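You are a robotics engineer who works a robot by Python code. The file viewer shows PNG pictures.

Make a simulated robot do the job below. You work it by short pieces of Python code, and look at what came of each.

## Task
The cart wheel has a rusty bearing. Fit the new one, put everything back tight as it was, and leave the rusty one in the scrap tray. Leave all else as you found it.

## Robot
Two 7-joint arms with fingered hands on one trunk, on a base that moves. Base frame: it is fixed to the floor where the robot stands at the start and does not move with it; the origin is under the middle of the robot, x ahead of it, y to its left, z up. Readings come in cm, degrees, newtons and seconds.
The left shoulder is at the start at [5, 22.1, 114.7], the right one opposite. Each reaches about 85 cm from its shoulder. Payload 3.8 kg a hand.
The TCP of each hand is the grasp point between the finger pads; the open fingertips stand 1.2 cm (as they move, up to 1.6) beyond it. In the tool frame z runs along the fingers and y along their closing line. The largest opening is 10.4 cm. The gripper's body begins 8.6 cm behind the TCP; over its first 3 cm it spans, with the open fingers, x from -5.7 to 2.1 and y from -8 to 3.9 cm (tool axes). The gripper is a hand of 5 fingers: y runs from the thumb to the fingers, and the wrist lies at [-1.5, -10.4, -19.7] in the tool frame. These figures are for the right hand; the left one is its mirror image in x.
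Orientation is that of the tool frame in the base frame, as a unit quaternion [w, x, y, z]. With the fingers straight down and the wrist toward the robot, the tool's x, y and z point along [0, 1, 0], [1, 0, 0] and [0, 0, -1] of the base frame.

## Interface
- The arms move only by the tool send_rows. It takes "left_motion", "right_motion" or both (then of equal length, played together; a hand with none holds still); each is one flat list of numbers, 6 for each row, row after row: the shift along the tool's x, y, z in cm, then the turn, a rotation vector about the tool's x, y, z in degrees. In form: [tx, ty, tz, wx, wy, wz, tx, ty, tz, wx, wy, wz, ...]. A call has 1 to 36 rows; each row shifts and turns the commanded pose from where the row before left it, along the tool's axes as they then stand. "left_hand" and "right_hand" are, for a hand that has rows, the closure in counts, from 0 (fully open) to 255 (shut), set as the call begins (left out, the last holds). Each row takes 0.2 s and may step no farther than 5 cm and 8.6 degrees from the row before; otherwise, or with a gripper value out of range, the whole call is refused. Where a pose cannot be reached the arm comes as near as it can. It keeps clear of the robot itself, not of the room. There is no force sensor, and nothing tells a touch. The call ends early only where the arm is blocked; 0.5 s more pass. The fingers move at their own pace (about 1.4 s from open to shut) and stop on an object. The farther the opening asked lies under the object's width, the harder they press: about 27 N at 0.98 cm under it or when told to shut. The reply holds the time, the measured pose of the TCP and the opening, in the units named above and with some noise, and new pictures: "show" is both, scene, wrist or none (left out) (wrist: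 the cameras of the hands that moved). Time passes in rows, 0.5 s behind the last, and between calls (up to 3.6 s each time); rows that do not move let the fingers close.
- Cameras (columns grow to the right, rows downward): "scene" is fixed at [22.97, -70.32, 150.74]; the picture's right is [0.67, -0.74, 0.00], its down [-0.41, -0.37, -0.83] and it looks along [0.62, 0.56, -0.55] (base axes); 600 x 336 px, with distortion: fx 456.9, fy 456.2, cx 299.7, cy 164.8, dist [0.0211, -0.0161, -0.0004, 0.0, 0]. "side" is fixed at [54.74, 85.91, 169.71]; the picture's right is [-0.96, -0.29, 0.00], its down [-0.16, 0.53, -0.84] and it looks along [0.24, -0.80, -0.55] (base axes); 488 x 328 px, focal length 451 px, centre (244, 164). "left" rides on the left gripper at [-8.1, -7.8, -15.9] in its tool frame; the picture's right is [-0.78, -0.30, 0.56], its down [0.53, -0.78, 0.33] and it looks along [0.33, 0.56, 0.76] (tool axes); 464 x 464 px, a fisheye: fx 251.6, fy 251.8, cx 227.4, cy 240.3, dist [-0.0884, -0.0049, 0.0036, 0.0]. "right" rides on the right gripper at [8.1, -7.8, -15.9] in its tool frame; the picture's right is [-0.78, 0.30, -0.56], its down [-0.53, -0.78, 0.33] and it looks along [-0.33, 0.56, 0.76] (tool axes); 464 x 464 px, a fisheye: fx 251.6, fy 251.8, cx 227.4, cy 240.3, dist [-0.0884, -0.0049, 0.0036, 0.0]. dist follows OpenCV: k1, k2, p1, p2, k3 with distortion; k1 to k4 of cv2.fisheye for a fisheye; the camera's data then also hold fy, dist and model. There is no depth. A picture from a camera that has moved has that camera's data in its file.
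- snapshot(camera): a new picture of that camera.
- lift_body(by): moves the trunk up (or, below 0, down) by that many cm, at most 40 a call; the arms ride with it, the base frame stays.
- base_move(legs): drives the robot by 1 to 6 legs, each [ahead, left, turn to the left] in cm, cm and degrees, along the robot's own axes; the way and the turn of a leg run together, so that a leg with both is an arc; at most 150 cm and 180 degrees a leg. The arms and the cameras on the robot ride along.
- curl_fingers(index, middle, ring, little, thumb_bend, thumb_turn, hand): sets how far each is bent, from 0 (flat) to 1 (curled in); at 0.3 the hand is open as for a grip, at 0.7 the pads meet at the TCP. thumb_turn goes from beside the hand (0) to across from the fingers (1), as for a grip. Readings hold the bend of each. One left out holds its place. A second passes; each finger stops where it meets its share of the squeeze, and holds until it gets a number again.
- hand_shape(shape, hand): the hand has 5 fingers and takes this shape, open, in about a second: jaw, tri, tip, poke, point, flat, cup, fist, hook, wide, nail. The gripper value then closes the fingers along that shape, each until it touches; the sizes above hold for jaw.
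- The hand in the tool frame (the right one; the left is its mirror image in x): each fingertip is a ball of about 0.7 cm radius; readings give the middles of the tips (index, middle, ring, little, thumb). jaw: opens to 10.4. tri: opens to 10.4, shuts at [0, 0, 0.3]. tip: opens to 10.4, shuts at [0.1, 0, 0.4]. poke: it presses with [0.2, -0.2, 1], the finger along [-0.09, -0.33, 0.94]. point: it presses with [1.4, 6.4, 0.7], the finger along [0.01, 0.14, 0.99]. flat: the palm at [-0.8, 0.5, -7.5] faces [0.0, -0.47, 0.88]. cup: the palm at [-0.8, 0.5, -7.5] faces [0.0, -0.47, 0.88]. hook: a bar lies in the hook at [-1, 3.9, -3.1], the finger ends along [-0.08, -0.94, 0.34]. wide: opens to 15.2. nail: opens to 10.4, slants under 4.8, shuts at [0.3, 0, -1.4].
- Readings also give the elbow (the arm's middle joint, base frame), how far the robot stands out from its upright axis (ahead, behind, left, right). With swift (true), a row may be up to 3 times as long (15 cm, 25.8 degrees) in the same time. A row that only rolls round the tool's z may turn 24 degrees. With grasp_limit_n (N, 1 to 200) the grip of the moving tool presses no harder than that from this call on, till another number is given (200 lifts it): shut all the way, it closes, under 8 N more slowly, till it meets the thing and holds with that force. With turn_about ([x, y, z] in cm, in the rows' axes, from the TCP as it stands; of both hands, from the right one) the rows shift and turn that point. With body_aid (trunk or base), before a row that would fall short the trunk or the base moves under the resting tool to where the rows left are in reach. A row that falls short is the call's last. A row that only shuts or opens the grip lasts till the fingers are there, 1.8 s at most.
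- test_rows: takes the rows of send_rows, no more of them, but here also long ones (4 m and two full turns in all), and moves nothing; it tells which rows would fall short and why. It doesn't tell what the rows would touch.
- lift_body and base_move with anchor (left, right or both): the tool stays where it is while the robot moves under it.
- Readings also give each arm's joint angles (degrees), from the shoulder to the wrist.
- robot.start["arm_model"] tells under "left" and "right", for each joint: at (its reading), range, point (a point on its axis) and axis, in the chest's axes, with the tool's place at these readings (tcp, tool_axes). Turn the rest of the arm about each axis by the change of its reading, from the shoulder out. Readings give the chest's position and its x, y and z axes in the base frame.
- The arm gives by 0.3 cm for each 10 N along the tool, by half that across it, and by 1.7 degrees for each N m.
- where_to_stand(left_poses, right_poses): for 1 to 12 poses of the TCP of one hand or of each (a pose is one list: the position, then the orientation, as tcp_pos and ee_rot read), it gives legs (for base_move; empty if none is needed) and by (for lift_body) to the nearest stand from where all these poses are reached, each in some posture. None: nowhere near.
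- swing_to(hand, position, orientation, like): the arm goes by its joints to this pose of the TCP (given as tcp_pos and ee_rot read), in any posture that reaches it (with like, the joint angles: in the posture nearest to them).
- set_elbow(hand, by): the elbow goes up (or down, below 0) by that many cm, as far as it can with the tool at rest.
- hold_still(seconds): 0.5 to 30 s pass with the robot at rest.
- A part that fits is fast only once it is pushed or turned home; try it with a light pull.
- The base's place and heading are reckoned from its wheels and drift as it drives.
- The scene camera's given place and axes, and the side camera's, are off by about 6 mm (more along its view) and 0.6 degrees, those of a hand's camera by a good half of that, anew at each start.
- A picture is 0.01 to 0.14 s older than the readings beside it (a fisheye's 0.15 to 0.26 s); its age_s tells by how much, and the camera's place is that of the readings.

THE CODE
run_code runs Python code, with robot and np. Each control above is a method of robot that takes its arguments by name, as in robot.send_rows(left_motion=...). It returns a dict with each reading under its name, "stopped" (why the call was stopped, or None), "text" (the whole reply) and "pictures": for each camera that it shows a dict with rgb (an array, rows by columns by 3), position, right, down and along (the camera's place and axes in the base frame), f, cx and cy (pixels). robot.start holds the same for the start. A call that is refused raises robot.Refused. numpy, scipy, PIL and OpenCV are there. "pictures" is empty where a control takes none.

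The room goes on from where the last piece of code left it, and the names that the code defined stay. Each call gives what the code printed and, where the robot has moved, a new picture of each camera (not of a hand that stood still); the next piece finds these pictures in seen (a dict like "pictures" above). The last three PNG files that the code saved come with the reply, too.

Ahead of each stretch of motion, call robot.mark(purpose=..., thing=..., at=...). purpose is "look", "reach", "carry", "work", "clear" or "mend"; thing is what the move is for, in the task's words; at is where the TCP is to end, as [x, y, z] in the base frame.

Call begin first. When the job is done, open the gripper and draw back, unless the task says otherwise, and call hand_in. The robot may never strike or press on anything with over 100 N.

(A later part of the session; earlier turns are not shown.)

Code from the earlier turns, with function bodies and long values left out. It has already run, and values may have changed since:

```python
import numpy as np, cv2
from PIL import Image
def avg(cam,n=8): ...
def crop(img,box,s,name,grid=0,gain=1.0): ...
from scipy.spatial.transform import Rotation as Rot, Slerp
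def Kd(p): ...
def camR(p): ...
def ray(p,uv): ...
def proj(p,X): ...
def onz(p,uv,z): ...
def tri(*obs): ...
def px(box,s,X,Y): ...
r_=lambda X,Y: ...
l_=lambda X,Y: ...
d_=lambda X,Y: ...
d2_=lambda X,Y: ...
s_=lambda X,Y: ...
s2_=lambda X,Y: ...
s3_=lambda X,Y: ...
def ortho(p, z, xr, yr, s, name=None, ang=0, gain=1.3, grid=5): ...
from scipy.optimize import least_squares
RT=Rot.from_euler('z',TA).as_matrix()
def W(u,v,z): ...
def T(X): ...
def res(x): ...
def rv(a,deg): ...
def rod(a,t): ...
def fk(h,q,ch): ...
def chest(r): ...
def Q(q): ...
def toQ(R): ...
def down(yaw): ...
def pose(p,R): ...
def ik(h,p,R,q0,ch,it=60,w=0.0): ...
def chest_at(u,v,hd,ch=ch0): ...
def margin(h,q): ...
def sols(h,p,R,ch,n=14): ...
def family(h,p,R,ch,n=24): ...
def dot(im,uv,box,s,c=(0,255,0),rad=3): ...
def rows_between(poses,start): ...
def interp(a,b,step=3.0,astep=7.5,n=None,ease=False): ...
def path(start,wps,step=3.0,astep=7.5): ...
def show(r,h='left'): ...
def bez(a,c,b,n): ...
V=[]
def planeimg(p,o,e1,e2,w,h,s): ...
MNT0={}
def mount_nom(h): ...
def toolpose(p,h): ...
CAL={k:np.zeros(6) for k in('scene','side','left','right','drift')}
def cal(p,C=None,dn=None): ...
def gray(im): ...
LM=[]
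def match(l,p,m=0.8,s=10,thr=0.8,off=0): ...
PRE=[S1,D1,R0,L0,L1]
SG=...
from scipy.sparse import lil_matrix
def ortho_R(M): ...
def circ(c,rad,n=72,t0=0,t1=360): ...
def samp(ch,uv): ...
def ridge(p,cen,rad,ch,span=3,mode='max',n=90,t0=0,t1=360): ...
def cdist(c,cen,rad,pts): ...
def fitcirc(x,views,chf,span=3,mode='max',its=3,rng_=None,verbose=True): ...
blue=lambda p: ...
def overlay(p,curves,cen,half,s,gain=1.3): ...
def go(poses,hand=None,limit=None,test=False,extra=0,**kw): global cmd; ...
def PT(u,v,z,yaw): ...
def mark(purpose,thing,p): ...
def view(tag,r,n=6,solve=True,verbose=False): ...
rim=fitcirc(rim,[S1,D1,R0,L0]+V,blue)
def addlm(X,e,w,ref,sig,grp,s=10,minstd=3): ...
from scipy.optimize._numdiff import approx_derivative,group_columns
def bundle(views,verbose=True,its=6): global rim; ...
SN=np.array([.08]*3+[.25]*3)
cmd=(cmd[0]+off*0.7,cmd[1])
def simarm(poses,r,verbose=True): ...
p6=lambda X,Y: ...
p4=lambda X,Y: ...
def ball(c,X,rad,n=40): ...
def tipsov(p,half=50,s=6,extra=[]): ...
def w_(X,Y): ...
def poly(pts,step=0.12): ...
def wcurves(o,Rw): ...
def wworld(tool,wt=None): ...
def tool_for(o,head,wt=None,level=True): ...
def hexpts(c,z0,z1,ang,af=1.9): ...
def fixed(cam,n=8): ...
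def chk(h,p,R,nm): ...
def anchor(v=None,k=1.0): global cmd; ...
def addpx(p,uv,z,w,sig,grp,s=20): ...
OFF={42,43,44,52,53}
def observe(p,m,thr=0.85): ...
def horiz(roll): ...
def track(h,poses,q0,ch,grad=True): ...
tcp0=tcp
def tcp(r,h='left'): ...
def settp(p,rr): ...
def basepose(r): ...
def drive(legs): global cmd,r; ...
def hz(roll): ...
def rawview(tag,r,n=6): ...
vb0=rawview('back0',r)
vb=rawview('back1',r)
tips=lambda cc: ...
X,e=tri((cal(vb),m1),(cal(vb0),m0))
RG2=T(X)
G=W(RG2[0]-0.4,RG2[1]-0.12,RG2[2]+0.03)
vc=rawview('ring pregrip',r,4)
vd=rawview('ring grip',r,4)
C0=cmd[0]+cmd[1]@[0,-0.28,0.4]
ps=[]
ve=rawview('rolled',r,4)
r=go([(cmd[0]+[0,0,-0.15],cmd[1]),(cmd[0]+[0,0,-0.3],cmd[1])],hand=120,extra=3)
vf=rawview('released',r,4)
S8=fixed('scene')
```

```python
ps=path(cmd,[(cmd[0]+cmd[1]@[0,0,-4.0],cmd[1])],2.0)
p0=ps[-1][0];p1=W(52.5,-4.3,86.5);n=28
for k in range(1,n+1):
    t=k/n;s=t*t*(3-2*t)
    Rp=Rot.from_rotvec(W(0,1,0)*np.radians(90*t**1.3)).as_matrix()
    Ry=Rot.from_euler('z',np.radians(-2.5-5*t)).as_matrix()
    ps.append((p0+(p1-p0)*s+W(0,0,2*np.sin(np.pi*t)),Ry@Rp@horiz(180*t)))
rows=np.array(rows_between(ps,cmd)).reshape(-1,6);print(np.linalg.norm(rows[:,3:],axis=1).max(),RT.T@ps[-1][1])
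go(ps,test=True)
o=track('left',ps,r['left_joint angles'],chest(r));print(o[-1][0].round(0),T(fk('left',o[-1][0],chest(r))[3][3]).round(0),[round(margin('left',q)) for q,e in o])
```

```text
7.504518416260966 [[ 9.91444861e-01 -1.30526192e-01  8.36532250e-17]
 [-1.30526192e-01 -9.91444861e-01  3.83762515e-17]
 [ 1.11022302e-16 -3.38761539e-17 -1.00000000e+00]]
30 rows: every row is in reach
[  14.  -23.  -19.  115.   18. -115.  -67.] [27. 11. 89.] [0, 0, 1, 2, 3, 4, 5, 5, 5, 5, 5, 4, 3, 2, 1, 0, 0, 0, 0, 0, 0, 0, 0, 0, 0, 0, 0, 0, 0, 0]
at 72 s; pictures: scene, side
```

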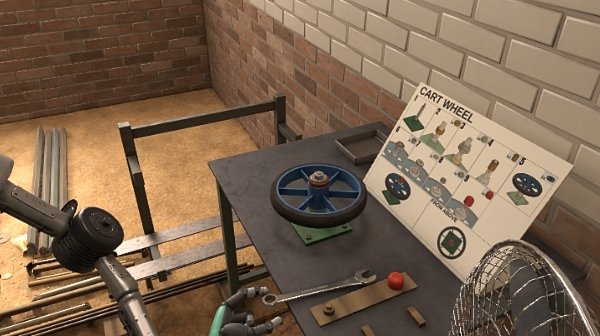

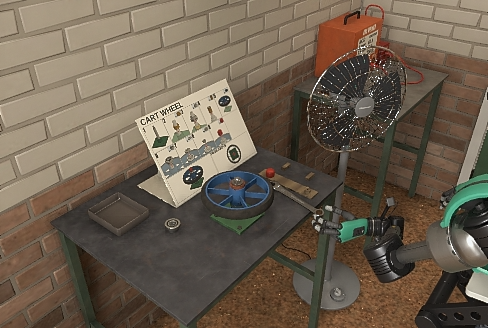

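```python
ch=chest(r)
ps0=path(cmd,[(cmd[0]+cmd[1]@[0,0,-5.0],cmd[1])],2.5)
qa=track('left',ps0,r['left_joint angles'],ch)[-1][0]
tg=PT(52.5,-4.3,86.5,-97.5)
qb,e=ik('left',*tg,[48,20,-56,112,62,-80,-30],ch);print(qa.round(0),qb.round(0),e)
n=28;raw=[fk('left',qa+(qb-qa)*k/n,ch)[:2] for k in range(n+1)]
print([T(p).round(0).tolist() for p,R in raw[::2]])
dp=ps0[-1][0]-raw[0][0];dR=Rot.from_matrix(raw[0][1].T@ps0[-1][1]).as_rotvec()
ps=ps0+[(p+dp*(1-k/n),R@Rot.from_rotvec(dR*(1-k/n)).as_matrix()) for k,(p,R) in enumerate(raw)][1:]
rows=np.array(rows_between(ps,cmd)).reshape(-1,6);print(np.linalg.norm(rows[:,3:],axis=1).max(),np.linalg.norm(rows[:,:3],axis=1).max())
go(ps,test=True)
o=track('left',ps,r['left_joint angles'],ch);print(o[-1][0].round(0),T(fk('left',o[-1][0],ch)[3][3]).round(0),[round(margin('left',q)) for q,e in o])
```

```text
[  40.    1.  -91.   72.  -49. -115. -162.] [ 47.  24. -52. 113.  69. -83. -30.] 0.0006040455231911288
[[63.0, -0.0, 80.0], [64.0, 1.0, 78.0], [65.0, 2.0, 77.0], [65.0, 3.0, 76.0], [65.0, 4.0, 75.0], [65.0, 4.0, 74.0], [64.0, 4.0, 74.0], [63.0, 4.0, 73.0], [62.0, 3.0, 74.0], [61.0, 2.0, 74.0], [60.0, 1.0, 76.0], [58.0, -1.0, 78.0], [56.0, -2.0, 80.0], [54.0, -3.0, 83.0], [52.0, -4.0, 86.0]]
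6.973807197650363 2.5
30 rows: every row is in reach
[  20.  -14.  -22.  114.   31. -115.  -57.] [30. 15. 88.] [0, 0, 2, 4, 6, 8, 9, 11, 12, 14, 15, 16, 17, 17, 18, 18, 18, 17, 17, 16, 14, 12, 9, 6, 4, 1, 0, 0, 0, 0]
at 72 s; pictures: scene, side
```

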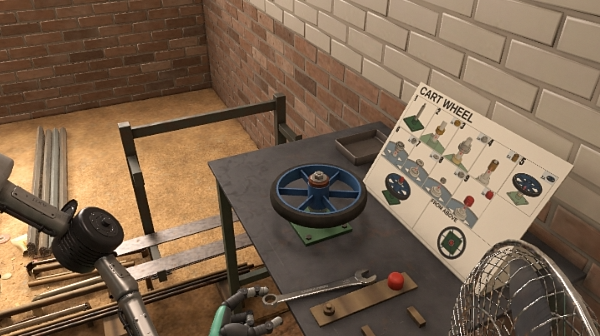

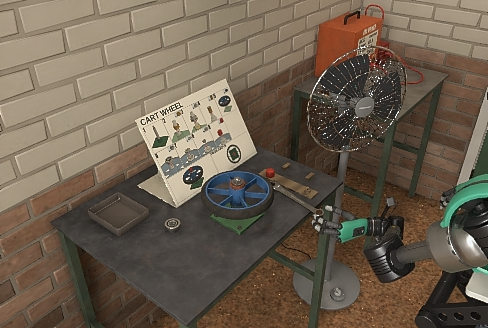

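```python
def blend(a,b,n=32):
    ps=path(cmd,[(cmd[0]+cmd[1]@[0,0,-4.0],cmd[1])],2.0);p0=ps[-1][0];p1=W(52.5,-4.3,86.5)
    for k in range(1,n+1):
        t=k/n;ro=min(1,t/a);pi=max(0,(t-b)/(1-b))
        Rp=Rot.from_rotvec(W(0,1,0)*np.radians(90*pi)).as_matrix();Ry=Rot.from_euler('z',np.radians(-2.5-5*pi)).as_matrix()
        ps.append((p0+(p1-p0)*pi,Ry@Rp@horiz(180*ro)))
    return ps
for a,b,n in [(0.45,0.45,22),(0.6,0.5,30),(0.75,0.5,34)]:
    ps=blend(a,b,n);o=track('left',ps,r['left_joint angles'],ch);rows=np.array(rows_between(ps,cmd)).reshape(-1,6)
    print(a,b,np.linalg.norm(rows[:,3:],axis=1).max().round(1),o[-1][0].round(0),T(fk('left',o[-1][0],ch)[3][3]).round(0),[round(margin('left',q)) for q,e in o])
```

```text
0.45 0.45 18.2 [ 41.  19. -46. 113.  64. -89. -33.] [38. 30. 92.] [0, 0, 5, 10, 18, 27, 35, 31, 30, 31, 34, 39, 32, 27, 23, 20, 18, 17, 17, 18, 20, 23, 27, 26]
0.6 0.5 11.6 [ 36.  14. -40. 113.  58. -95. -36.] [37. 28. 90.] [0, 0, 2, 5, 8, 12, 16, 20, 26, 31, 36, 33, 31, 30, 30, 30, 31, 29, 27, 25, 22, 20, 18, 17, 17, 17, 18, 20, 22, 25, 24, 20]
0.75 0.5 8.8 [  29.    3.  -32.  113.   48. -104.  -43.] [34. 23. 88.] [0, 0, 2, 3, 5, 8, 10, 13, 15, 19, 22, 26, 30, 34, 35, 33, 32, 31, 30, 27, 25, 23, 21, 20, 19, 18, 17, 17, 17, 18, 19, 21, 23, 19, 15, 11]
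at 72 s; pictures: none, as the robot has not moved
```

```python
ps=blend(0.45,0.45,22)
# pure rolls may be long, the rest must stay under 8.6 deg
rows=np.array(rows_between(ps,cmd)).reshape(-1,6);print(rows.round(1)[9:14])
ps=path(cmd,[(cmd[0]+cmd[1]@[0,0,-4.0],cmd[1])],2.0);p0=ps[-1][0]
ps+=[(p0,hz(a)) for a in range(18,181,18)]
ps+=interp(ps[-1],PT(52.5,-4.3,86.5,-97.5),n=12)
go(ps,test=True)
mark('mend','dropped wrench: back to pick it up at its middle',W(77.5,-1,86.5))
r=go(ps)
r=robot.hand_shape(shape='nail',hand='left')
```

```text
[[  0.    0.    0.   -0.   -0.  -18.2]
 [  0.    0.    0.    0.    0.  -18.2]
 [  0.1   0.   -0.1  -0.1  -0.7 -16.4]
 [  0.5   0.4  -0.9  -0.4  -7.4   0. ]
 [  0.4   0.4  -1.   -0.4  -7.4   0.1]]
24 rows: every row is in reach
t 77.2 stopped None | tcp(uvz) [52.58 -4.72 86.49] yaw -97.6 z [ 0.002  0.    -1.   ] | w 5.5 | q [38.9, 15.7, -43.0, 113.2, 60.6, -91.8, -34.1] elbow [38. 29. 91.]
   read-cmd [ 0.08 -0.42 -0.01] [0.03 0.11 0.13] tips [[-0.83, 3.49, 0.44], [0.8, 3.35, 0.21], [2.41, -0.7, -5.6], [3.65, -0.77, -6.18], [-0.03, -3.52, 0.3]]
at 78 s; pictures: scene, left, side
```

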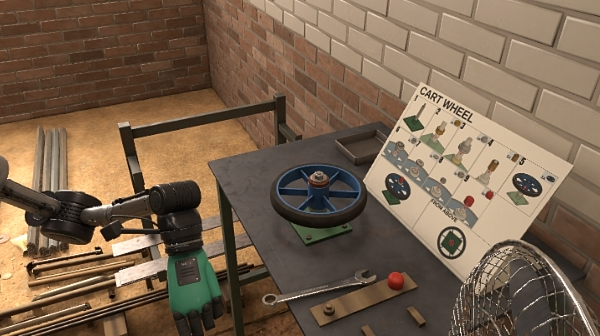

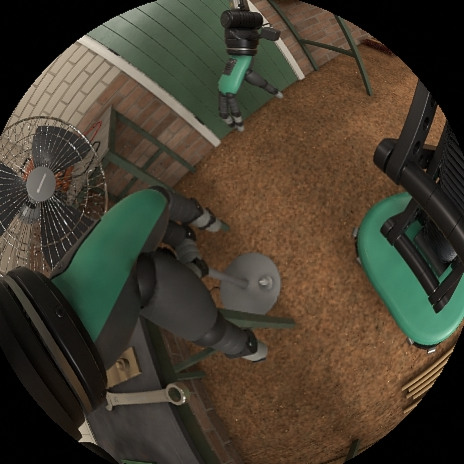

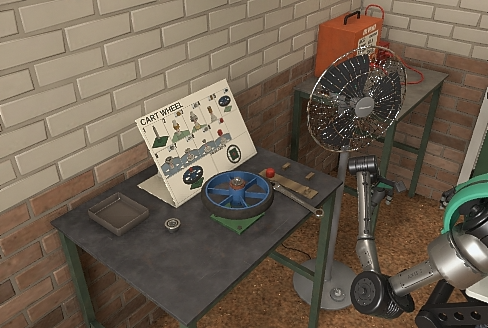

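```python
drive([[24.8,2.8,0]])
vg=rawview('returned',r);S9=fixed('scene')
def locate(p,m=1.5,sn=None,verbose=True):
    # single view pose from the known landmarks
    sn=np.array([.6,.6,.08,.25,.25,.6]) if sn is None else sn
    p['dn']=np.zeros(6)
    for mm in(m,0.6):
        observe(p,mm);ids=list(p['obs'])
        def f(x):
            c=cal(p,None,x);o=[x/sn]
            if ids:o.append(((proj(c,[LM[i]['X'] for i in ids])-np.array([p['obs'][i] for i in ids]))/np.array([LM[i]['sig'] for i in ids])[:,None]).ravel())
            return np.concatenate(o)
        s=least_squares(f,p['dn'],loss='cauchy',f_scale=2.0);p['dn']=s.x
    if verbose:print(p['tag'],len(ids),[LM[i]['grp'][:3] for i in ids],s.x.round(2),'res',np.abs(s.fun[6:]).max().round(1) if ids else 0,T(cal(p)['tool'][0]).round(2))
for p in (vb0,vb,vc,ve,vf,vg):locate(p)
Image.fromarray(np.hstack([ortho(cal(p),81.0,(64,96),(-10,10),28,ang=-22.5,grid=1) for p in (S9,vg)])).save('a.png')
```

```text
t 80.9 stopped None | tcp(uvz) [77.34 -2.07 86.64] yaw -97.6 z [ 0.006  0.003 -1.   ] | w 9.87 | q [38.9, 15.8, -43.0, 113.4, 60.6, -91.8, -34.1] elbow [63. 31. 91.]
base [41.16  3.19  0.  ] [39.25, -12.8, -22.5] read-cmd [ 0.02 -0.42  0.14]
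back0 15 ['str', 'flo', 'flo', 'flo', 'flo', 'flo', 'flo', 'flo', 'flo', 'flo', 'flo', 'flo', 'flo', 'str', 'scr'] [ 0.07  0.2  -0.06  0.14  0.13 -0.16] res 2.1 [54.01 -4.04 85.03]
back1 6 ['she', 'she', 'she', 'she', 'she', 'she'] [ 0.55 -0.13  0.13  0.06  0.14 -0.03] res 2.4 [64.38  0.26 81.03]
ring pregrip 4 ['she', 'she', 'she', 'she'] [ 0.57  0.1   0.06 -0.    0.32 -0.23] res 1.2 [68.46 -0.93 80.52]
rolled 23 ['she', 'she', 'she', 'she', 'she', 'she', 'she', 'she', 'she', 'she', 'she', 'she', 'she', 'she', 'she', 'she', 'she', 'str', 'wal', 'wal', 'wal', 'str', 'str'] [ 0.56  0.13  0.3   0.28 -0.03 -1.45] res 2.4 [68.39 -0.37 81.09]
released 23 ['she', 'she', 'she', 'she', 'she', 'she', 'she', 'she', 'she', 'she', 'she', 'she', 'she', 'she', 'she', 'she', 'she', 'str', 'wal', 'wal', 'wal', 'str', 'str'] [ 0.51  0.26  0.14  0.02 -0.01 -0.14] res 2.2 [68.53 -0.31 80.11]
returned 6 ['str', 'str', 'str', 'flo', 'str', 'str'] [ 0.33  0.4  -0.08 -0.05 -0.11  0.1 ] res 5.1 [77.46 -1.59 86.52]
at 81 s; pictures: scene, right, left, side, a.png
```

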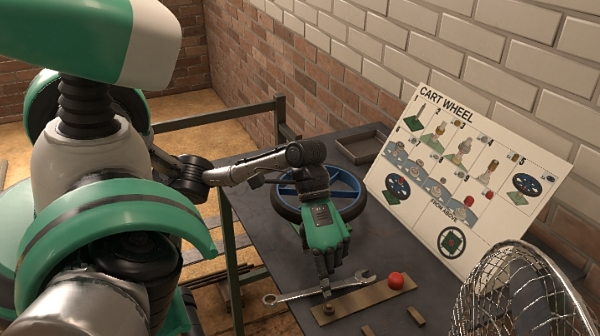

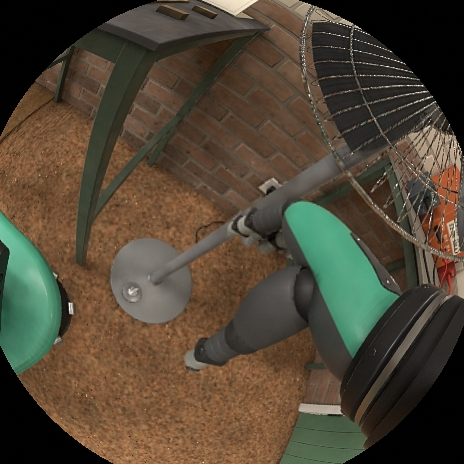

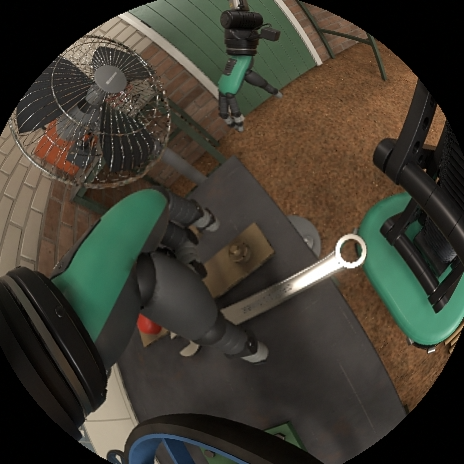

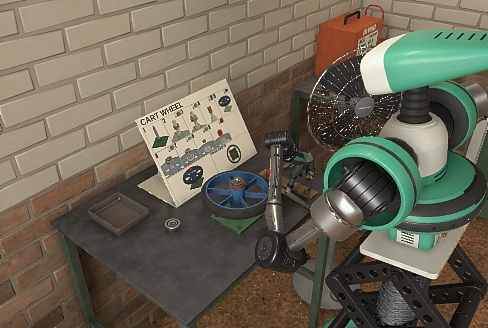

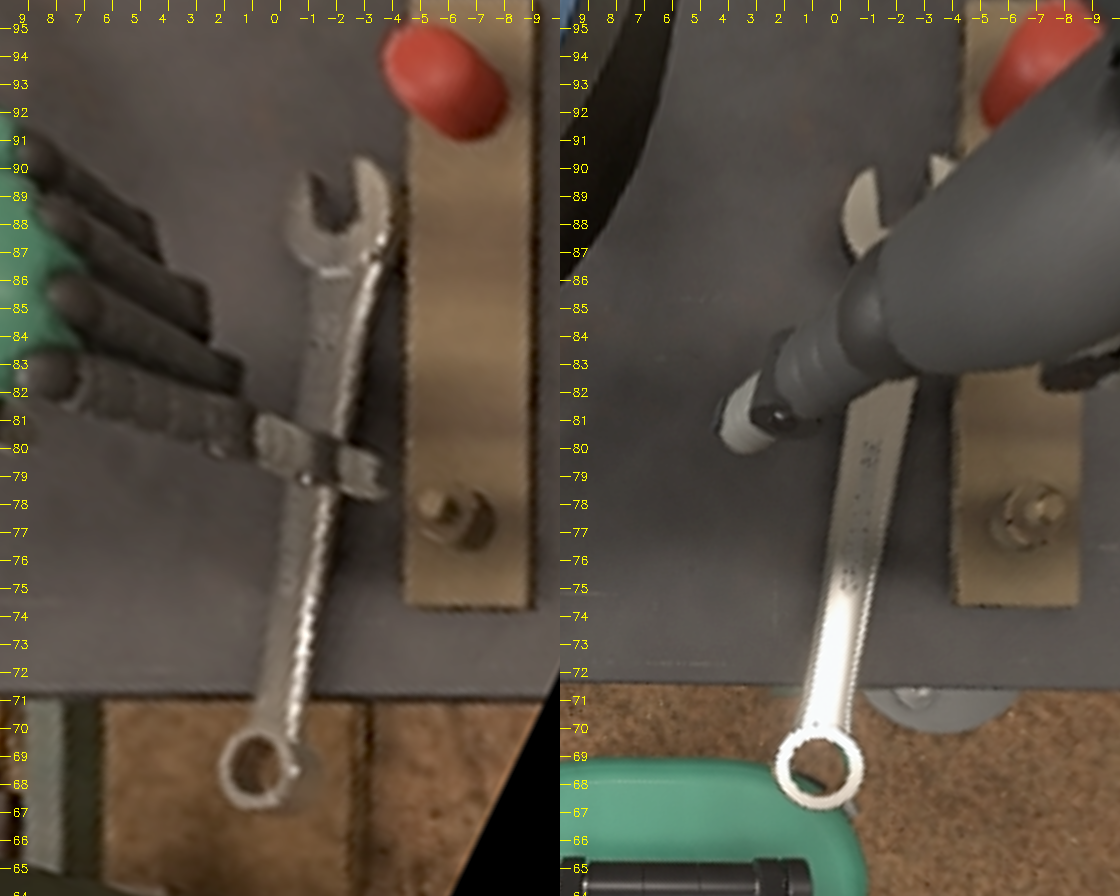

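```python
def tipfit(p,k,a0=-35,a1=140):
    c=cal(p);t,R=c['tool'];x=np.array(p['r']['left_fingertips'][k]);u=proj(c,t+R@x)[0]
    B=proj(c,ball(c,t+R@x,0.7,200));d=B-u;an=np.degrees(np.arctan2(d[:,1],d[:,0]));m=(an>a0)&(an<a1);d=d[m];n=d/np.linalg.norm(d,axis=1)[:,None]
    s=np.arange(-3,2.01,.1);pr=np.stack([samp(p['rgb'][...,i].astype(float),u+d[:,None]+s[None,:,None]*n[:,None]) for i in range(3)],-1)
    g=np.linalg.norm(np.gradient(pr,axis=1),axis=2);e=s[g.argmax(1)]
    o=least_squares(lambda y:n@y[:2]+y[2]-e,[0,0,0],loss='cauchy',f_scale=.2);return x,u+o.x[:2],o.x,np.median(np.abs(o.fun))
TIP=[]
for p,ks in [(V[1],(0,1)),(V[6],(0,2)),(V[9],(0,1)),(vb,(0,1)),(vc,(0,1)),(V[12],(0,)),(V[17],(0,)),(V[13],(0,))]:
    for k in ks:
        x,u,o,md=tipfit(p,k);print(p['tag'],k,o.round(2),round(md,2))
        if md<0.2:TIP.append((x,u))
```

```text
above cap 0 [-1.57  0.61 -0.27] 0.22
above cap 1 [-1.   -0.84  0.05] 0.2
over wrench 0 [-1.48 -0.05 -0.22] 0.16
over wrench 2 [-2.12 -1.85  1.58] 0.38
over ring 0 [-1.54 -1.48 -0.14] 0.45
over ring 1 [-0.77  0.32 -1.26] 0.54
back1 0 [-1.47  0.87 -0.38] 0.17
back1 1 [-1.44  0.29 -0.19] 0.08
ring pregrip 0 [-1.36  0.75 -0.42] 0.23
ring pregrip 1 [-1.64 -0.02 -0.01] 0.13
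nail over wrench 0 [-0.51 -0.99 -0.97] 0.1
wrench laid 0 [-1.72  1.28 -1.03] 0.15
nails down 0 [-1.33  0.52 -0.13] 0.15
at 81 s; pictures: none, as the robot has not moved
```

```python
CAL['d1']=np.zeros(6);CAL['d2']=np.zeros(6)
SG['d1']=[.6,.6,.03,.03,.03,.4];SG['d2']=[.6,.6,.03,.03,.03,.4]
SG['left']=[.35]*3+[.6]*3
DK={1:'drift',2:'d1',3:'d2'};C0B=W(41,4,0)
def cal(p,C=None,dn=None):
    C=C or CAL;k=p['kind'];x=C[k];q=dict(p)
    dn=p.get('dn',np.zeros(6)) if dn is None else dn
    if p['pre']:
        d=C[DK[p['pre']]];Rd=Rot.from_rotvec(np.radians(d[3:])).as_matrix();td=C0B-Rd@C0B+d[:3]
    else:Rd=np.eye(3);td=np.zeros(3)
    if k in MNT0:
        t,R=p['tp'];t=Rd@t+td+dn[:3];R=Rd@R@Rot.from_rotvec(np.radians(dn[3:])).as_matrix()
        pos=t+R@(MNT0[k][0]+x[:3]);Rc=R@MNT0[k][1]@Rot.from_rotvec(np.radians(x[3:])).as_matrix();q['tool']=(t,R)
    else:
        pos=Rd@(p['position']+x[:3])+td;Rc=Rd@ortho_R(camR(p).T)@Rot.from_rotvec(np.radians(x[3:])).as_matrix()
    q['position']=pos;q['right'],q['down'],q['along']=Rc.T;return q
def bundle(views,verbose=True,its=6):
    global rim
    ks=list(CAL);NK=6*len(ks);hv=[p for p in views if p['kind'] in MNT0];X0=np.array([l['X'] for l in LM])
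    x0=np.r_[np.concatenate([CAL[k] for k in ks]),np.concatenate([p.get('dn',np.zeros(6)) for p in hv]),X0.ravel(),rim]
    nv=NK+6*len(hv);idx={id(p):NK+6*i for i,p in enumerate(hv)};N=len(x0);kl=6*ks.index('left')
    rob=lambda z:np.sign(z)*np.sqrt(2*3*np.log1p(z*z/6))
    TX=np.array([a for a,b in TIP]);TU=np.array([b for a,b in TIP]);pz=dict(V[0]);pz['pre']=0;pz['tp']=(np.zeros(3),np.eye(3))
    def f(x,sp=None):
        C={k:x[6*i:6*i+6] for i,k in enumerate(ks)};X=x[nv:-4].reshape(-1,3);rm=x[-4:]
        o=[x[:NK]/np.concatenate([SG[k] for k in ks]),x[NK:nv]/np.tile(SN,len(hv)),(x[nv:]-x0[nv:])/3];n=len(x)
        if sp is not None: sp+=[(i,i) for i in range(len(x))]
        e=(proj(cal(pz,C,np.zeros(6)),TX)-TU);f.tip=e;o.append(e.ravel()/0.9)
        if sp is not None: sp+=[(n+a,cc) for a in range(e.size) for cc in range(kl,kl+6)]
        n+=e.size
        for p in views:
            ids=list(p['obs']);j=idx.get(id(p));c=cal(p,C,x[j:j+6] if j else None);k0=6*ks.index(p['kind'])
            kd=6*ks.index(DK[p['pre']]) if p['pre'] else None
            base=list(range(k0,k0+6))+(list(range(kd,kd+6)) if p['pre'] else [])+(list(range(j,j+6)) if j else [])
            if ids:
                e=(proj(c,X[ids])-np.array([p['obs'][i] for i in ids]));p['err']=e
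                o.append(rob(e/np.array([LM[i]['sig'] for i in ids])[:,None]).ravel())
                if sp is not None:
                    for a,i in enumerate(ids): sp+=[(n+2*a+b,cc) for b in(0,1) for cc in base+[nv+3*i,nv+3*i+1,nv+3*i+2]]
                n+=2*len(ids)
            if len(p['rim'])>5:
                d=p['rimn']@camR(c);t=(rm[2]-c['position'][2])/d[:,2];Xp=c['position']+d*t[:,None]
                e=(np.linalg.norm(Xp[:,:2]-W(*rm[:3])[:2],axis=1)-rm[3])*p['f']/np.linalg.norm(Xp-c['position'],axis=1);p['rerr']=e
                o.append(rob(e/0.4))
                if sp is not None: sp+=[(n+a,cc) for a in range(len(e)) for cc in base+list(range(N-4,N))]
                n+=len(e)
        return np.concatenate(o)
    sp=[];r0=f(x0,sp);S=lil_matrix((len(r0),N));S[tuple(np.array(sp).T)]=1;S=S.tocsr();g=group_columns(S);x=x0.copy()
    for it in range(its):
        r0=f(x);J=approx_derivative(f,x,method='2-point',abs_step=1e-5,sparsity=(S,g),f0=r0);Hh=(J.T@J).toarray();dx=np.linalg.solve(Hh,J.T@r0)
        for a in(1,.5,.25,.1):
            if (f(x-a*dx)**2).sum()<(r0**2).sum():x=x-a*dx;break
    f(x);cov=np.sqrt(np.diag(np.linalg.inv(Hh)))
    for i,k in enumerate(ks):
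        CAL[k]=x[6*i:6*i+6]
        if verbose:print(k,CAL[k].round(2),'+-',cov[6*i:6*i+6].round(2))
    for p in hv:p['dn']=x[idx[id(p)]:idx[id(p)]+6]
    for l,X in zip(LM,x[nv:-4].reshape(-1,3)):l['X']=X
    rim=x[-4:]
    if verbose:
        print('rim',rim.round(2),cov[-4:].round(2),'tip res',f.tip.mean(0).round(2))
        for p in views:
            if p['obs']:print(' ',p['kind'],p.get('tag',''),len(p['obs']),'med %.2f max %.2f'%(np.median(np.linalg.norm(p['err'],axis=1)),np.abs(p['err']).max()),'rim %d %.2f'%(len(p['rim']),np.median(np.abs(p.get('rerr',0)))),p.get('dn',np.zeros(0)).round(2))
for p in (vb0,vb,vc,vf):p['pre']=2;p['dn']=np.zeros(6)
vg['pre']=3;vg['dn']=np.zeros(6);CAL['d1'][:2]=[.3,.15];CAL['d2'][:2]=[.33,.4]
for p in (vb0,vb,vc,vf,vg,V[9],V[10],V[11],*V[12:18],*V[4:8]):p['norim']=True;p['rim']=np.zeros((0,2))
V+= [vb0,vb,vc,vf,vg]
bundle(PRE+V,False,10)
for p in PRE+V:observe(p,0.6)
bundle(PRE+V,True,10)
for i,l in enumerate(LM):
    if l['grp'] in('strip','strip2','floor','screw','newbearing') and i not in OFF:print(i,l['grp'],T(l['X']).round(2))
```

```text
scene [ 0.09  0.61 -0.29  0.52  0.35  0.21] +- [0.21 0.17 0.14 0.07 0.13 0.09]
side [ 0.24 -0.08 -0.06  0.22  0.25  0.04] +- [0.23 0.16 0.18 0.07 0.12 0.09]
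left [ 0.3  -0.12  0.37 -0.47  0.2  -0.22] +- [0.04 0.04 0.05 0.07 0.07 0.08]
right [-0.07  0.19  0.    0.04  0.42 -0.  ] +- [0.13 0.15 0.11 0.23 0.22 0.24]
drift [ 0.05  0.01 -0.    0.    0.   -0.41] +- [0.13 0.13 0.04 0.05 0.05 0.14]
d1 [ 0.16  0.13 -0.01  0.    0.    0.01] +- [0.1  0.1  0.03 0.03 0.03 0.13]
d2 [ 0.34  0.39 -0.01  0.    0.01 -0.05] +- [0.15 0.18 0.03 0.03 0.03 0.25]
rim [87.66 17.25 90.55  9.21] [0.05 0.04 0.06 0.01] tip res [ 0.02 -0.07]
  scene  28 med 0.06 max 0.88 rim 57 0.11 []
  side  31 med 0.06 max 0.86 rim 58 0.12 []
  right  43 med 0.08 max 0.38 rim 55 0.19 [ 0.01 -0.01 -0.   -0.03 -0.06  0.04]
  left  35 med 0.07 max 0.38 rim 56 0.15 [ 0.05 -0.07  0.01  0.16  0.14  0.07]
  left  40 med 0.06 max 0.71 rim 32 0.13 [-0.07  0.07 -0.01 -0.07  0.07 -0.14]
  left after drive 35 med 0.05 max 0.49 rim 60 0.12 [-0.04  0.02  0.03 -0.02  0.03  0.1 ]
  left above cap 22 med 0.06 max 0.29 rim 45 0.22 [-0.07 -0.01  0.07  0.    0.04 -0.46]
  left cap gripped 23 med 0.08 max 0.33 rim 42 0.21 [ 0.05 -0.07  0.06 -0.05  0.14  0.09]
  left cap pulled 23 med 0.05 max 2.39 rim 44 0.19 [-0.01  0.03 -0.07  0.03  0.17  0.05]
  left over strip 5 med 0.28 max 0.42 rim 0 0.00 [ 0.03  0.    0.02 -0.07 -0.08  0.06]
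  left cap down 3 med 0.13 max 0.25 rim 0 0.00 [-0.07 -0.01  0.05  0.07 -0.17 -0.2 ]
  left over wrench 8 med 0.21 max 0.39 rim 0 0.00 [ 0.2   0.03  0.07  0.16  0.17 -0.15]
  left wrench gripped 7 med 0.22 max 0.44 rim 0 0.00 [-0.1  -0.06  0.02 -0.01 -0.11  0.15]
  left wrench before nut 8 med 0.09 max 0.85 rim 36 0.19 [-0.01  0.04 -0.02 -0.09  0.29  0.1 ]
  left over ring 6 med 0.08 max 0.11 rim 0 0.24 [-0.01 -0.01 -0.03 -0.09  0.01  0.25]
  left ring gripped 6 med 0.07 max 0.11 rim 0 0.00 [-0.   -0.01 -0.   -0.11  0.06  0.15]
  left ring dragged 10 med 0.14 max 0.17 rim 0 0.00 [-0.    0.01  0.    0.25 -0.05  0.33]
  left nail over wrench 5 med 0.10 max 0.23 rim 0 0.36 [-0.08 -0.01  0.04  0.05 -0.07  0.04]
  left nails down 5 med 0.16 max 0.19 rim 0 0.00 [-0.05 -0.07  0.1  -0.06 -0.17 -0.01]
  left nails down 2 5 med 0.19 max 0.21 rim 0 0.00 [ 0.03 -0.07  0.04 -0.09 -0.17 -0.02]
  left nail shut 5 med 0.16 max 0.20 rim 0 0.00 [ 0.04 -0.01  0.   -0.12 -0.09 -0.16]
  left nail lifted 5 med 0.17 max 0.38 rim 0 0.20 [-0.06  0.04 -0.03 -0.06 -0.08 -0.12]
  left wrench laid 5 med 0.18 max 0.39 rim 0 0.19 [ 0.14  0.15 -0.18 -0.06  0.07 -0.01]
  left back0 15 med 0.11 max 0.35 rim 0 0.00 [-0.04  0.01 -0.08  0.14  0.05 -0.05]
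  left back1 6 med 0.10 max 0.13 rim 0 0.00 [ 0.02 -0.05  0.05 -0.06 -0.15 -0.03]
  left ring pregrip 4 med 0.04 max 0.05 rim 0 0.00 [ 0.02  0.01  0.02  0.09  0.01 -0.1 ]
  left released 23 med 0.05 max 0.78 rim 0 0.00 [ 0.    0.03 -0.07  0.1  -0.02 -0.06]
  left returned 6 med 0.51 max 2.77 rim 0 0.00 [ 0.01  0.01 -0.08 -0.06 -0.1   0.08]
20 strip [74.48 -4.51 80.52]
21 strip [74.38 -8.88 80.64]
22 strip [96.51 -4.69 80.61]
23 strip [96.42 -9.18 80.64]
30 floor [74.87  9.93  0.28]
31 floor [79.94 29.93  0.2 ]
32 floor [69.84 -4.97  0.57]
33 floor [89.82 19.87  0.27]
34 floor [ 6.803e+01  2.496e+01 -5.000e-02]
35 floor [59.97 41.8   0.3 ]
36 floor [44.59 44.43  2.86]
37 floor [94.62 -4.99  0.62]
38 floor [ 69.73 -29.59   0.94]
39 floor [ 55.03 -34.75   0.61]
40 floor [84.74 -4.97  0.62]
41 floor [9.985e+01 3.481e+01 7.000e-02]
46 newbearing [99.33 33.72 82.42]
48 strip2 [74.46 -8.69 80.61]
49 strip2 [74.49 -4.43 80.5 ]
50 strip2 [96.28 -8.96 80.61]
54 screw [83.19 12.65 81.06]
at 81 s; pictures: none, as the robot has not moved
```

```python
ZT=80.2;ZS=80.52
def settp(p,rr):
    a=toolpose(p,p['kind']);b=tcp0(rr,p['kind']);p['tp']=((a[0]+b[0])/2,ortho_R(a[1]+b[1]))
def tcp(r,h='left'):
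    t,R=tcp0(r,h);d=CAL['d2'];Rd=Rot.from_rotvec(np.radians(d[3:])).as_matrix();return C0B+Rd@(t-C0B)+d[:3],Rd@R
def view(tag,r,n=6,solve=True,verbose=False,userim=False):
    p=rawview(tag,r,n);p['pre']=3;p['norim']=not userim;V.append(p)
    observe(p,0.8);bundle(PRE+V,verbose,3);observe(p,0.5);bundle(PRE+V,False,3)
    t,R=cal(p)['tool'];print('view',len(V)-1,tag,'n',len(p['obs']),'tool',T(t).round(2),'tool-cmd',T(t-cmd[0]).round(2),np.degrees(Rot.from_matrix(cmd[1].T@R).as_rotvec()).round(2),'dn',p['dn'].round(2));return p
print([(i,e.round(1)) for i,e in zip(vg['obs'],vg['err'])])
for i,e in list(zip(vg['obs'],vg['err'])):
    if np.abs(e).max()>1:vg['obs'].pop(i)
bundle(PRE+V,False,4);print(CAL['d2'].round(2))
anchor(vg)
r=robot.hand_shape(shape='tri',hand='left')
r=go(path(cmd,[PT(78.4,-0.75,83.4,-98.5)],1.2),hand=172,extra=2)
v=view('tri over lane',r)
Image.fromarray(np.hstack([ortho(cal(p),80.7,(64,96),(-10,10),28,ang=-22.5,grid=1) for p in (S9,v)])).save('a.png')
```

```text
[(21, array([-0.4,  0.5])), (22, array([-0.2,  0.5])), (23, array([0.2, 2.8])), (34, array([-0., -0.])), (48, array([ 0.1, -0. ])), (50, array([ 0.2, -0.5]))]
[ 0.37  0.42 -0.01  0.    0.01 -0.11]
t 83.3 stopped None | tcp(uvz) [78.37 -0.77 83.28] yaw -98.5 z [ 0.006  0.003 -1.   ] | w 3.47 | q [36.8, 17.6, -43.4, 110.2, 60.4, -88.4, -39.3] elbow [62. 33. 91.]
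   read-cmd [-0.03 -0.02 -0.12] [ 0.2   0.29 -0.04] tips [[-0.79, 2.17, 0.39], [0.85, 2.34, 0.36], [2.41, -0.7, -5.6], [3.65, -0.77, -6.18], [0.03, -2.54, 0.27]]
view 23 tri over lane n 5 tool [78.24 -0.76 83.32] tool-cmd [-0.16 -0.01 -0.08] [ 0.15  0.33 -0.29] dn [-0.06  0.01  0.01 -0.07 -0.03 -0.14]
at 83 s; pictures: scene, left, side, a.png
```

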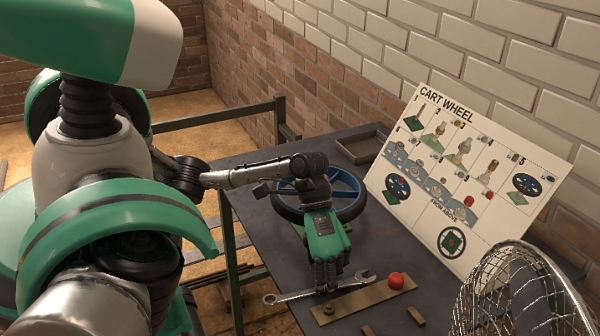

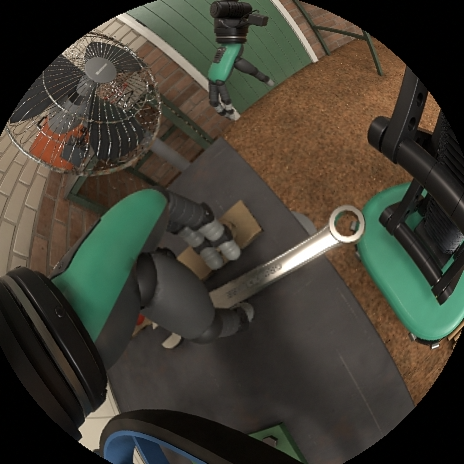

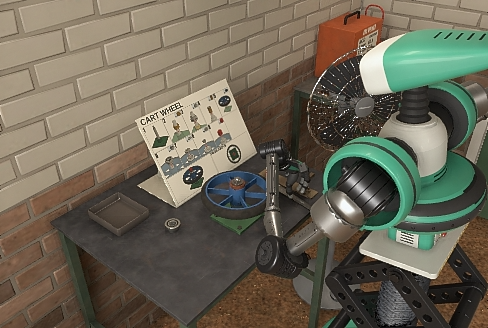

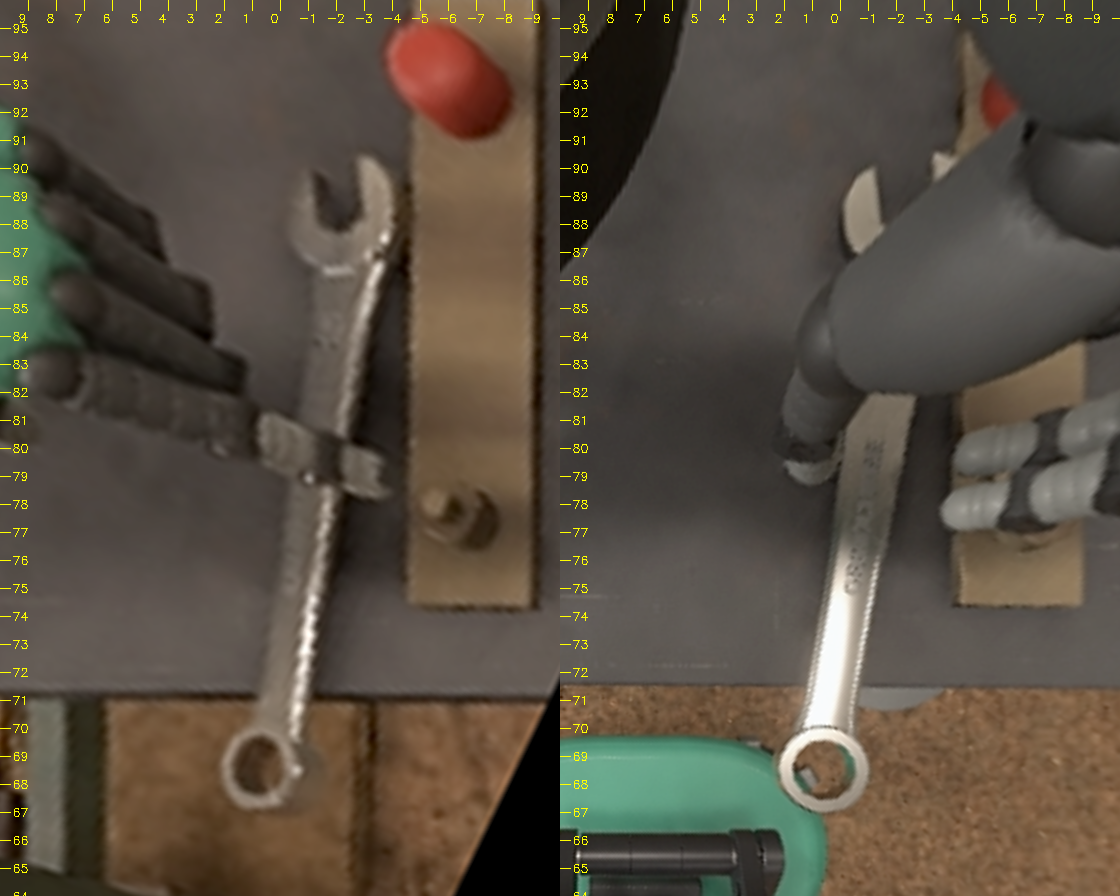

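```python
anchor()
r=go(path(cmd,[PT(78.35,-0.95,81.12,-98.8)],0.75))
r=go([],hand=255,limit=10,extra=1)
va=view('tri shut lane',r,6)
r=go(path(cmd,[(cmd[0]+[0,0,1.3],cmd[1])],0.65))
v=view('tri lifted lane',r,6);S9=fixed('scene')
Image.fromarray(np.hstack([crop(p['rgb'],(125,170,385,380),2.6,None,0,1.4) for p in (va,v)])).save('a.png')
crop(S9['rgb'],(255,245,395,325),8,'b.png',10,1.4)
```

```text
t 84.3 stopped None | tcp(uvz) [78.54 -0.88 81.35] yaw -98.9 z [ 0.008  0.003 -1.   ] | w 3.32 | q [35.7, 17.7, -44.4, 107.7, 59.8, -86.1, -42.1] elbow [61. 33. 90.]
   read-cmd [0.19 0.07 0.23] [0.23 0.4  0.06] tips [[-0.74, 2.36, 0.48], [0.89, 2.4, 0.42], [2.55, -0.68, -5.47], [3.65, -0.77, -6.18], [0.03, -2.54, 0.27]]
t 86.0 stopped None | tcp(uvz) [78.47 -0.98 81.41] yaw -98.9 z [ 0.01   0.001 -1.   ] | w 1.44 | q [35.8, 17.7, -44.3, 107.9, 59.9, -86.1, -42.1] elbow [61. 32. 91.]
   read-cmd [ 0.12 -0.03  0.29] [0.15 0.54 0.06] tips [[-0.95, 1.09, 0.35], [0.93, 1.05, 0.31], [2.45, -0.68, -5.92], [3.53, -0.81, -6.58], [-0.04, -1.02, 0.01]]
view 24 tri shut lane n 5 tool [78.52 -0.91 81.36] tool-cmd [0.17 0.04 0.24] [0.06 0.47 0.3 ] dn [ 0.07  0.01  0.   -0.08 -0.05  0.08]
t 86.9 stopped None | tcp(uvz) [78.62 -0.76 82.46] yaw -98.8 z [ 0.008  0.003 -1.   ] | w 0.49 | q [36.6, 17.6, -43.9, 108.8, 60.4, -87.4, -40.8] elbow [62. 32. 91.]
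   read-cmd [0.27 0.19 0.04] [0.23 0.4  0.04] tips [[-0.86, 1.11, 0.41], [0.81, 0.77, 0.36], [2.4, -0.69, -5.89], [3.64, -0.78, -6.47], [0.03, -1.0, 0.32]]
view 25 tri lifted lane n 5 tool [78.51 -0.86 82.48] tool-cmd [0.16 0.09 0.06] [0.14 0.47 0.15] dn [-0.05 -0.03  0.02 -0.05  0.06  0.05]
at 87 s; pictures: scene, left, side, a.png, b.png
```

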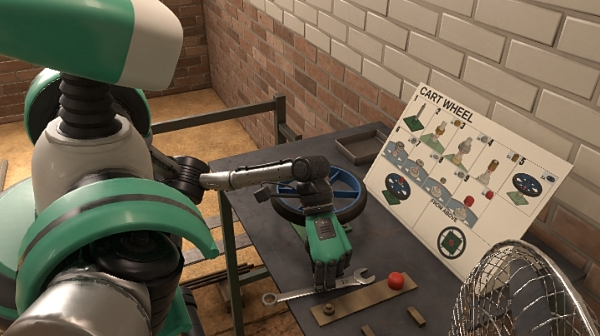

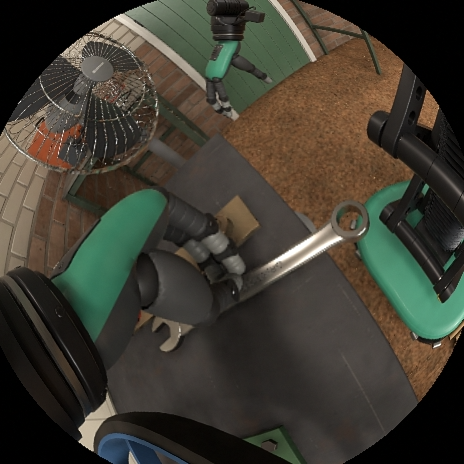

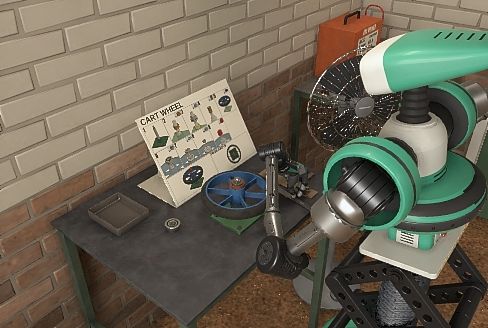

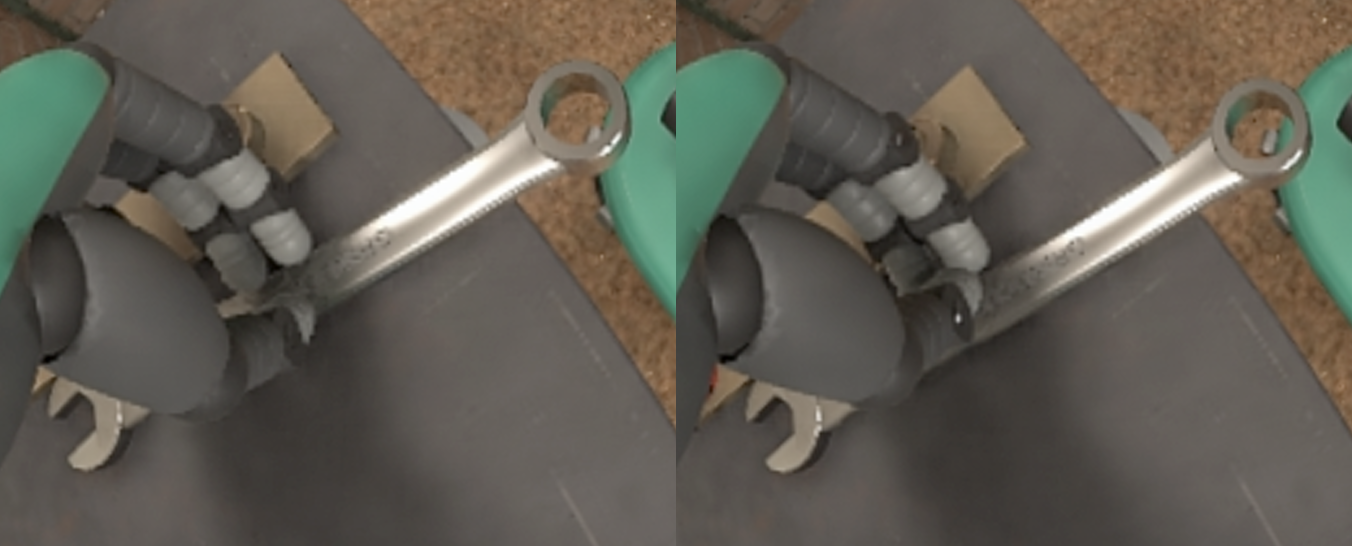

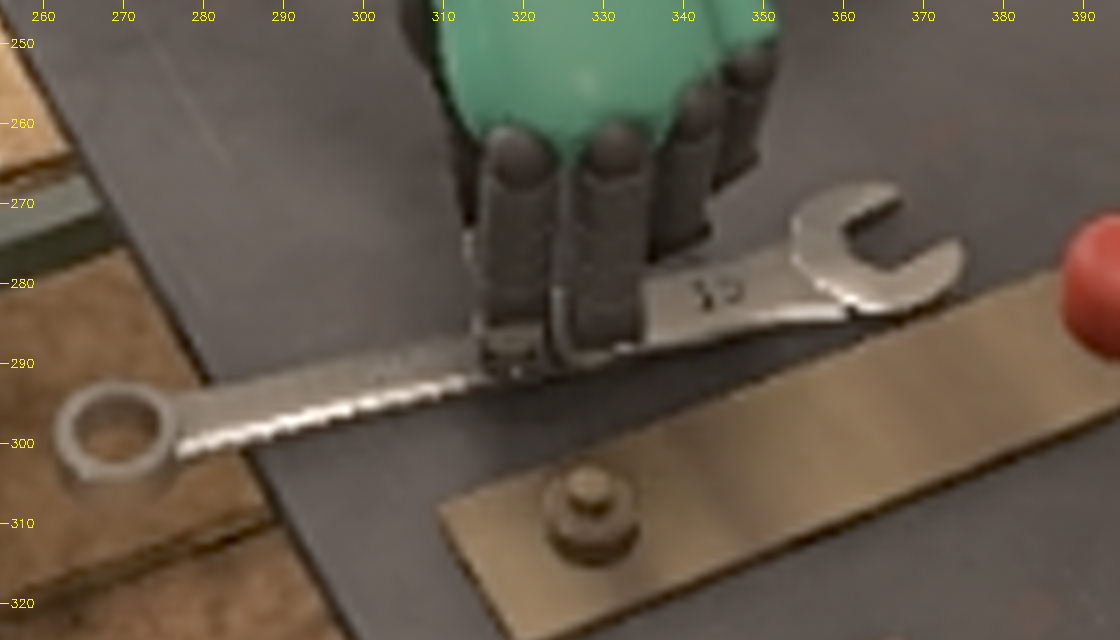

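```python
anchor()
r=go(path(cmd,[PT(80.4,-1.2,84.6,-99)],1.5))
r=robot.hand_shape(shape='nail',hand='left')
r=go(path(cmd,[PT(80.4,-1.2,82.2,-99)],0.6),hand=183)
v=view('nail over lane 2',r)
Image.fromarray(np.hstack([ortho(cal(p),80.7,(64,96),(-10,10),28,ang=-22.5,grid=1) for p in (fixed('scene'),v)])).save('a.png')
```

```text
t 87.8 stopped None | tcp(uvz) [80.48 -1.43 84.7 ] yaw -99.1 z [ 0.006  0.003 -1.   ] | w 0.0 | q [40.9, 15.3, -42.9, 105.5, 62.2, -89.7, -40.5] elbow [64. 31. 92.]
   read-cmd [ 0.08 -0.23  0.1 ] [0.2  0.29 0.1 ] tips [[-0.82, 0.38, 0.32], [0.88, 0.26, 0.33], [2.49, -0.68, -5.85], [3.62, -0.73, -6.55], [-0.03, -0.29, 0.17]]
t 90.0 stopped None | tcp(uvz) [80.53 -1.2  82.28] yaw -99.1 z [ 0.008  0.001 -1.   ] | w 3.9 | q [39.0, 16.0, -43.8, 104.1, 61.2, -87.0, -42.9] elbow [63. 32. 91.]
   read-cmd [0.13 0.   0.08] [0.12 0.43 0.1 ] tips [[-0.21, 2.54, -1.48], [0.88, -0.44, -4.8], [2.5, -0.64, -5.64], [3.64, -0.85, -6.3], [-0.2, -2.61, -1.53]]
view 26 nail over lane 2 n 4 tool [80.47 -1.26 82.25] tool-cmd [ 0.07 -0.06  0.05] [ 0.16  0.43 -0.15] dn [-0.04 -0.04  0.03 -0.01 -0.03 -0.12]
at 90 s; pictures: scene, left, side, a.png
```

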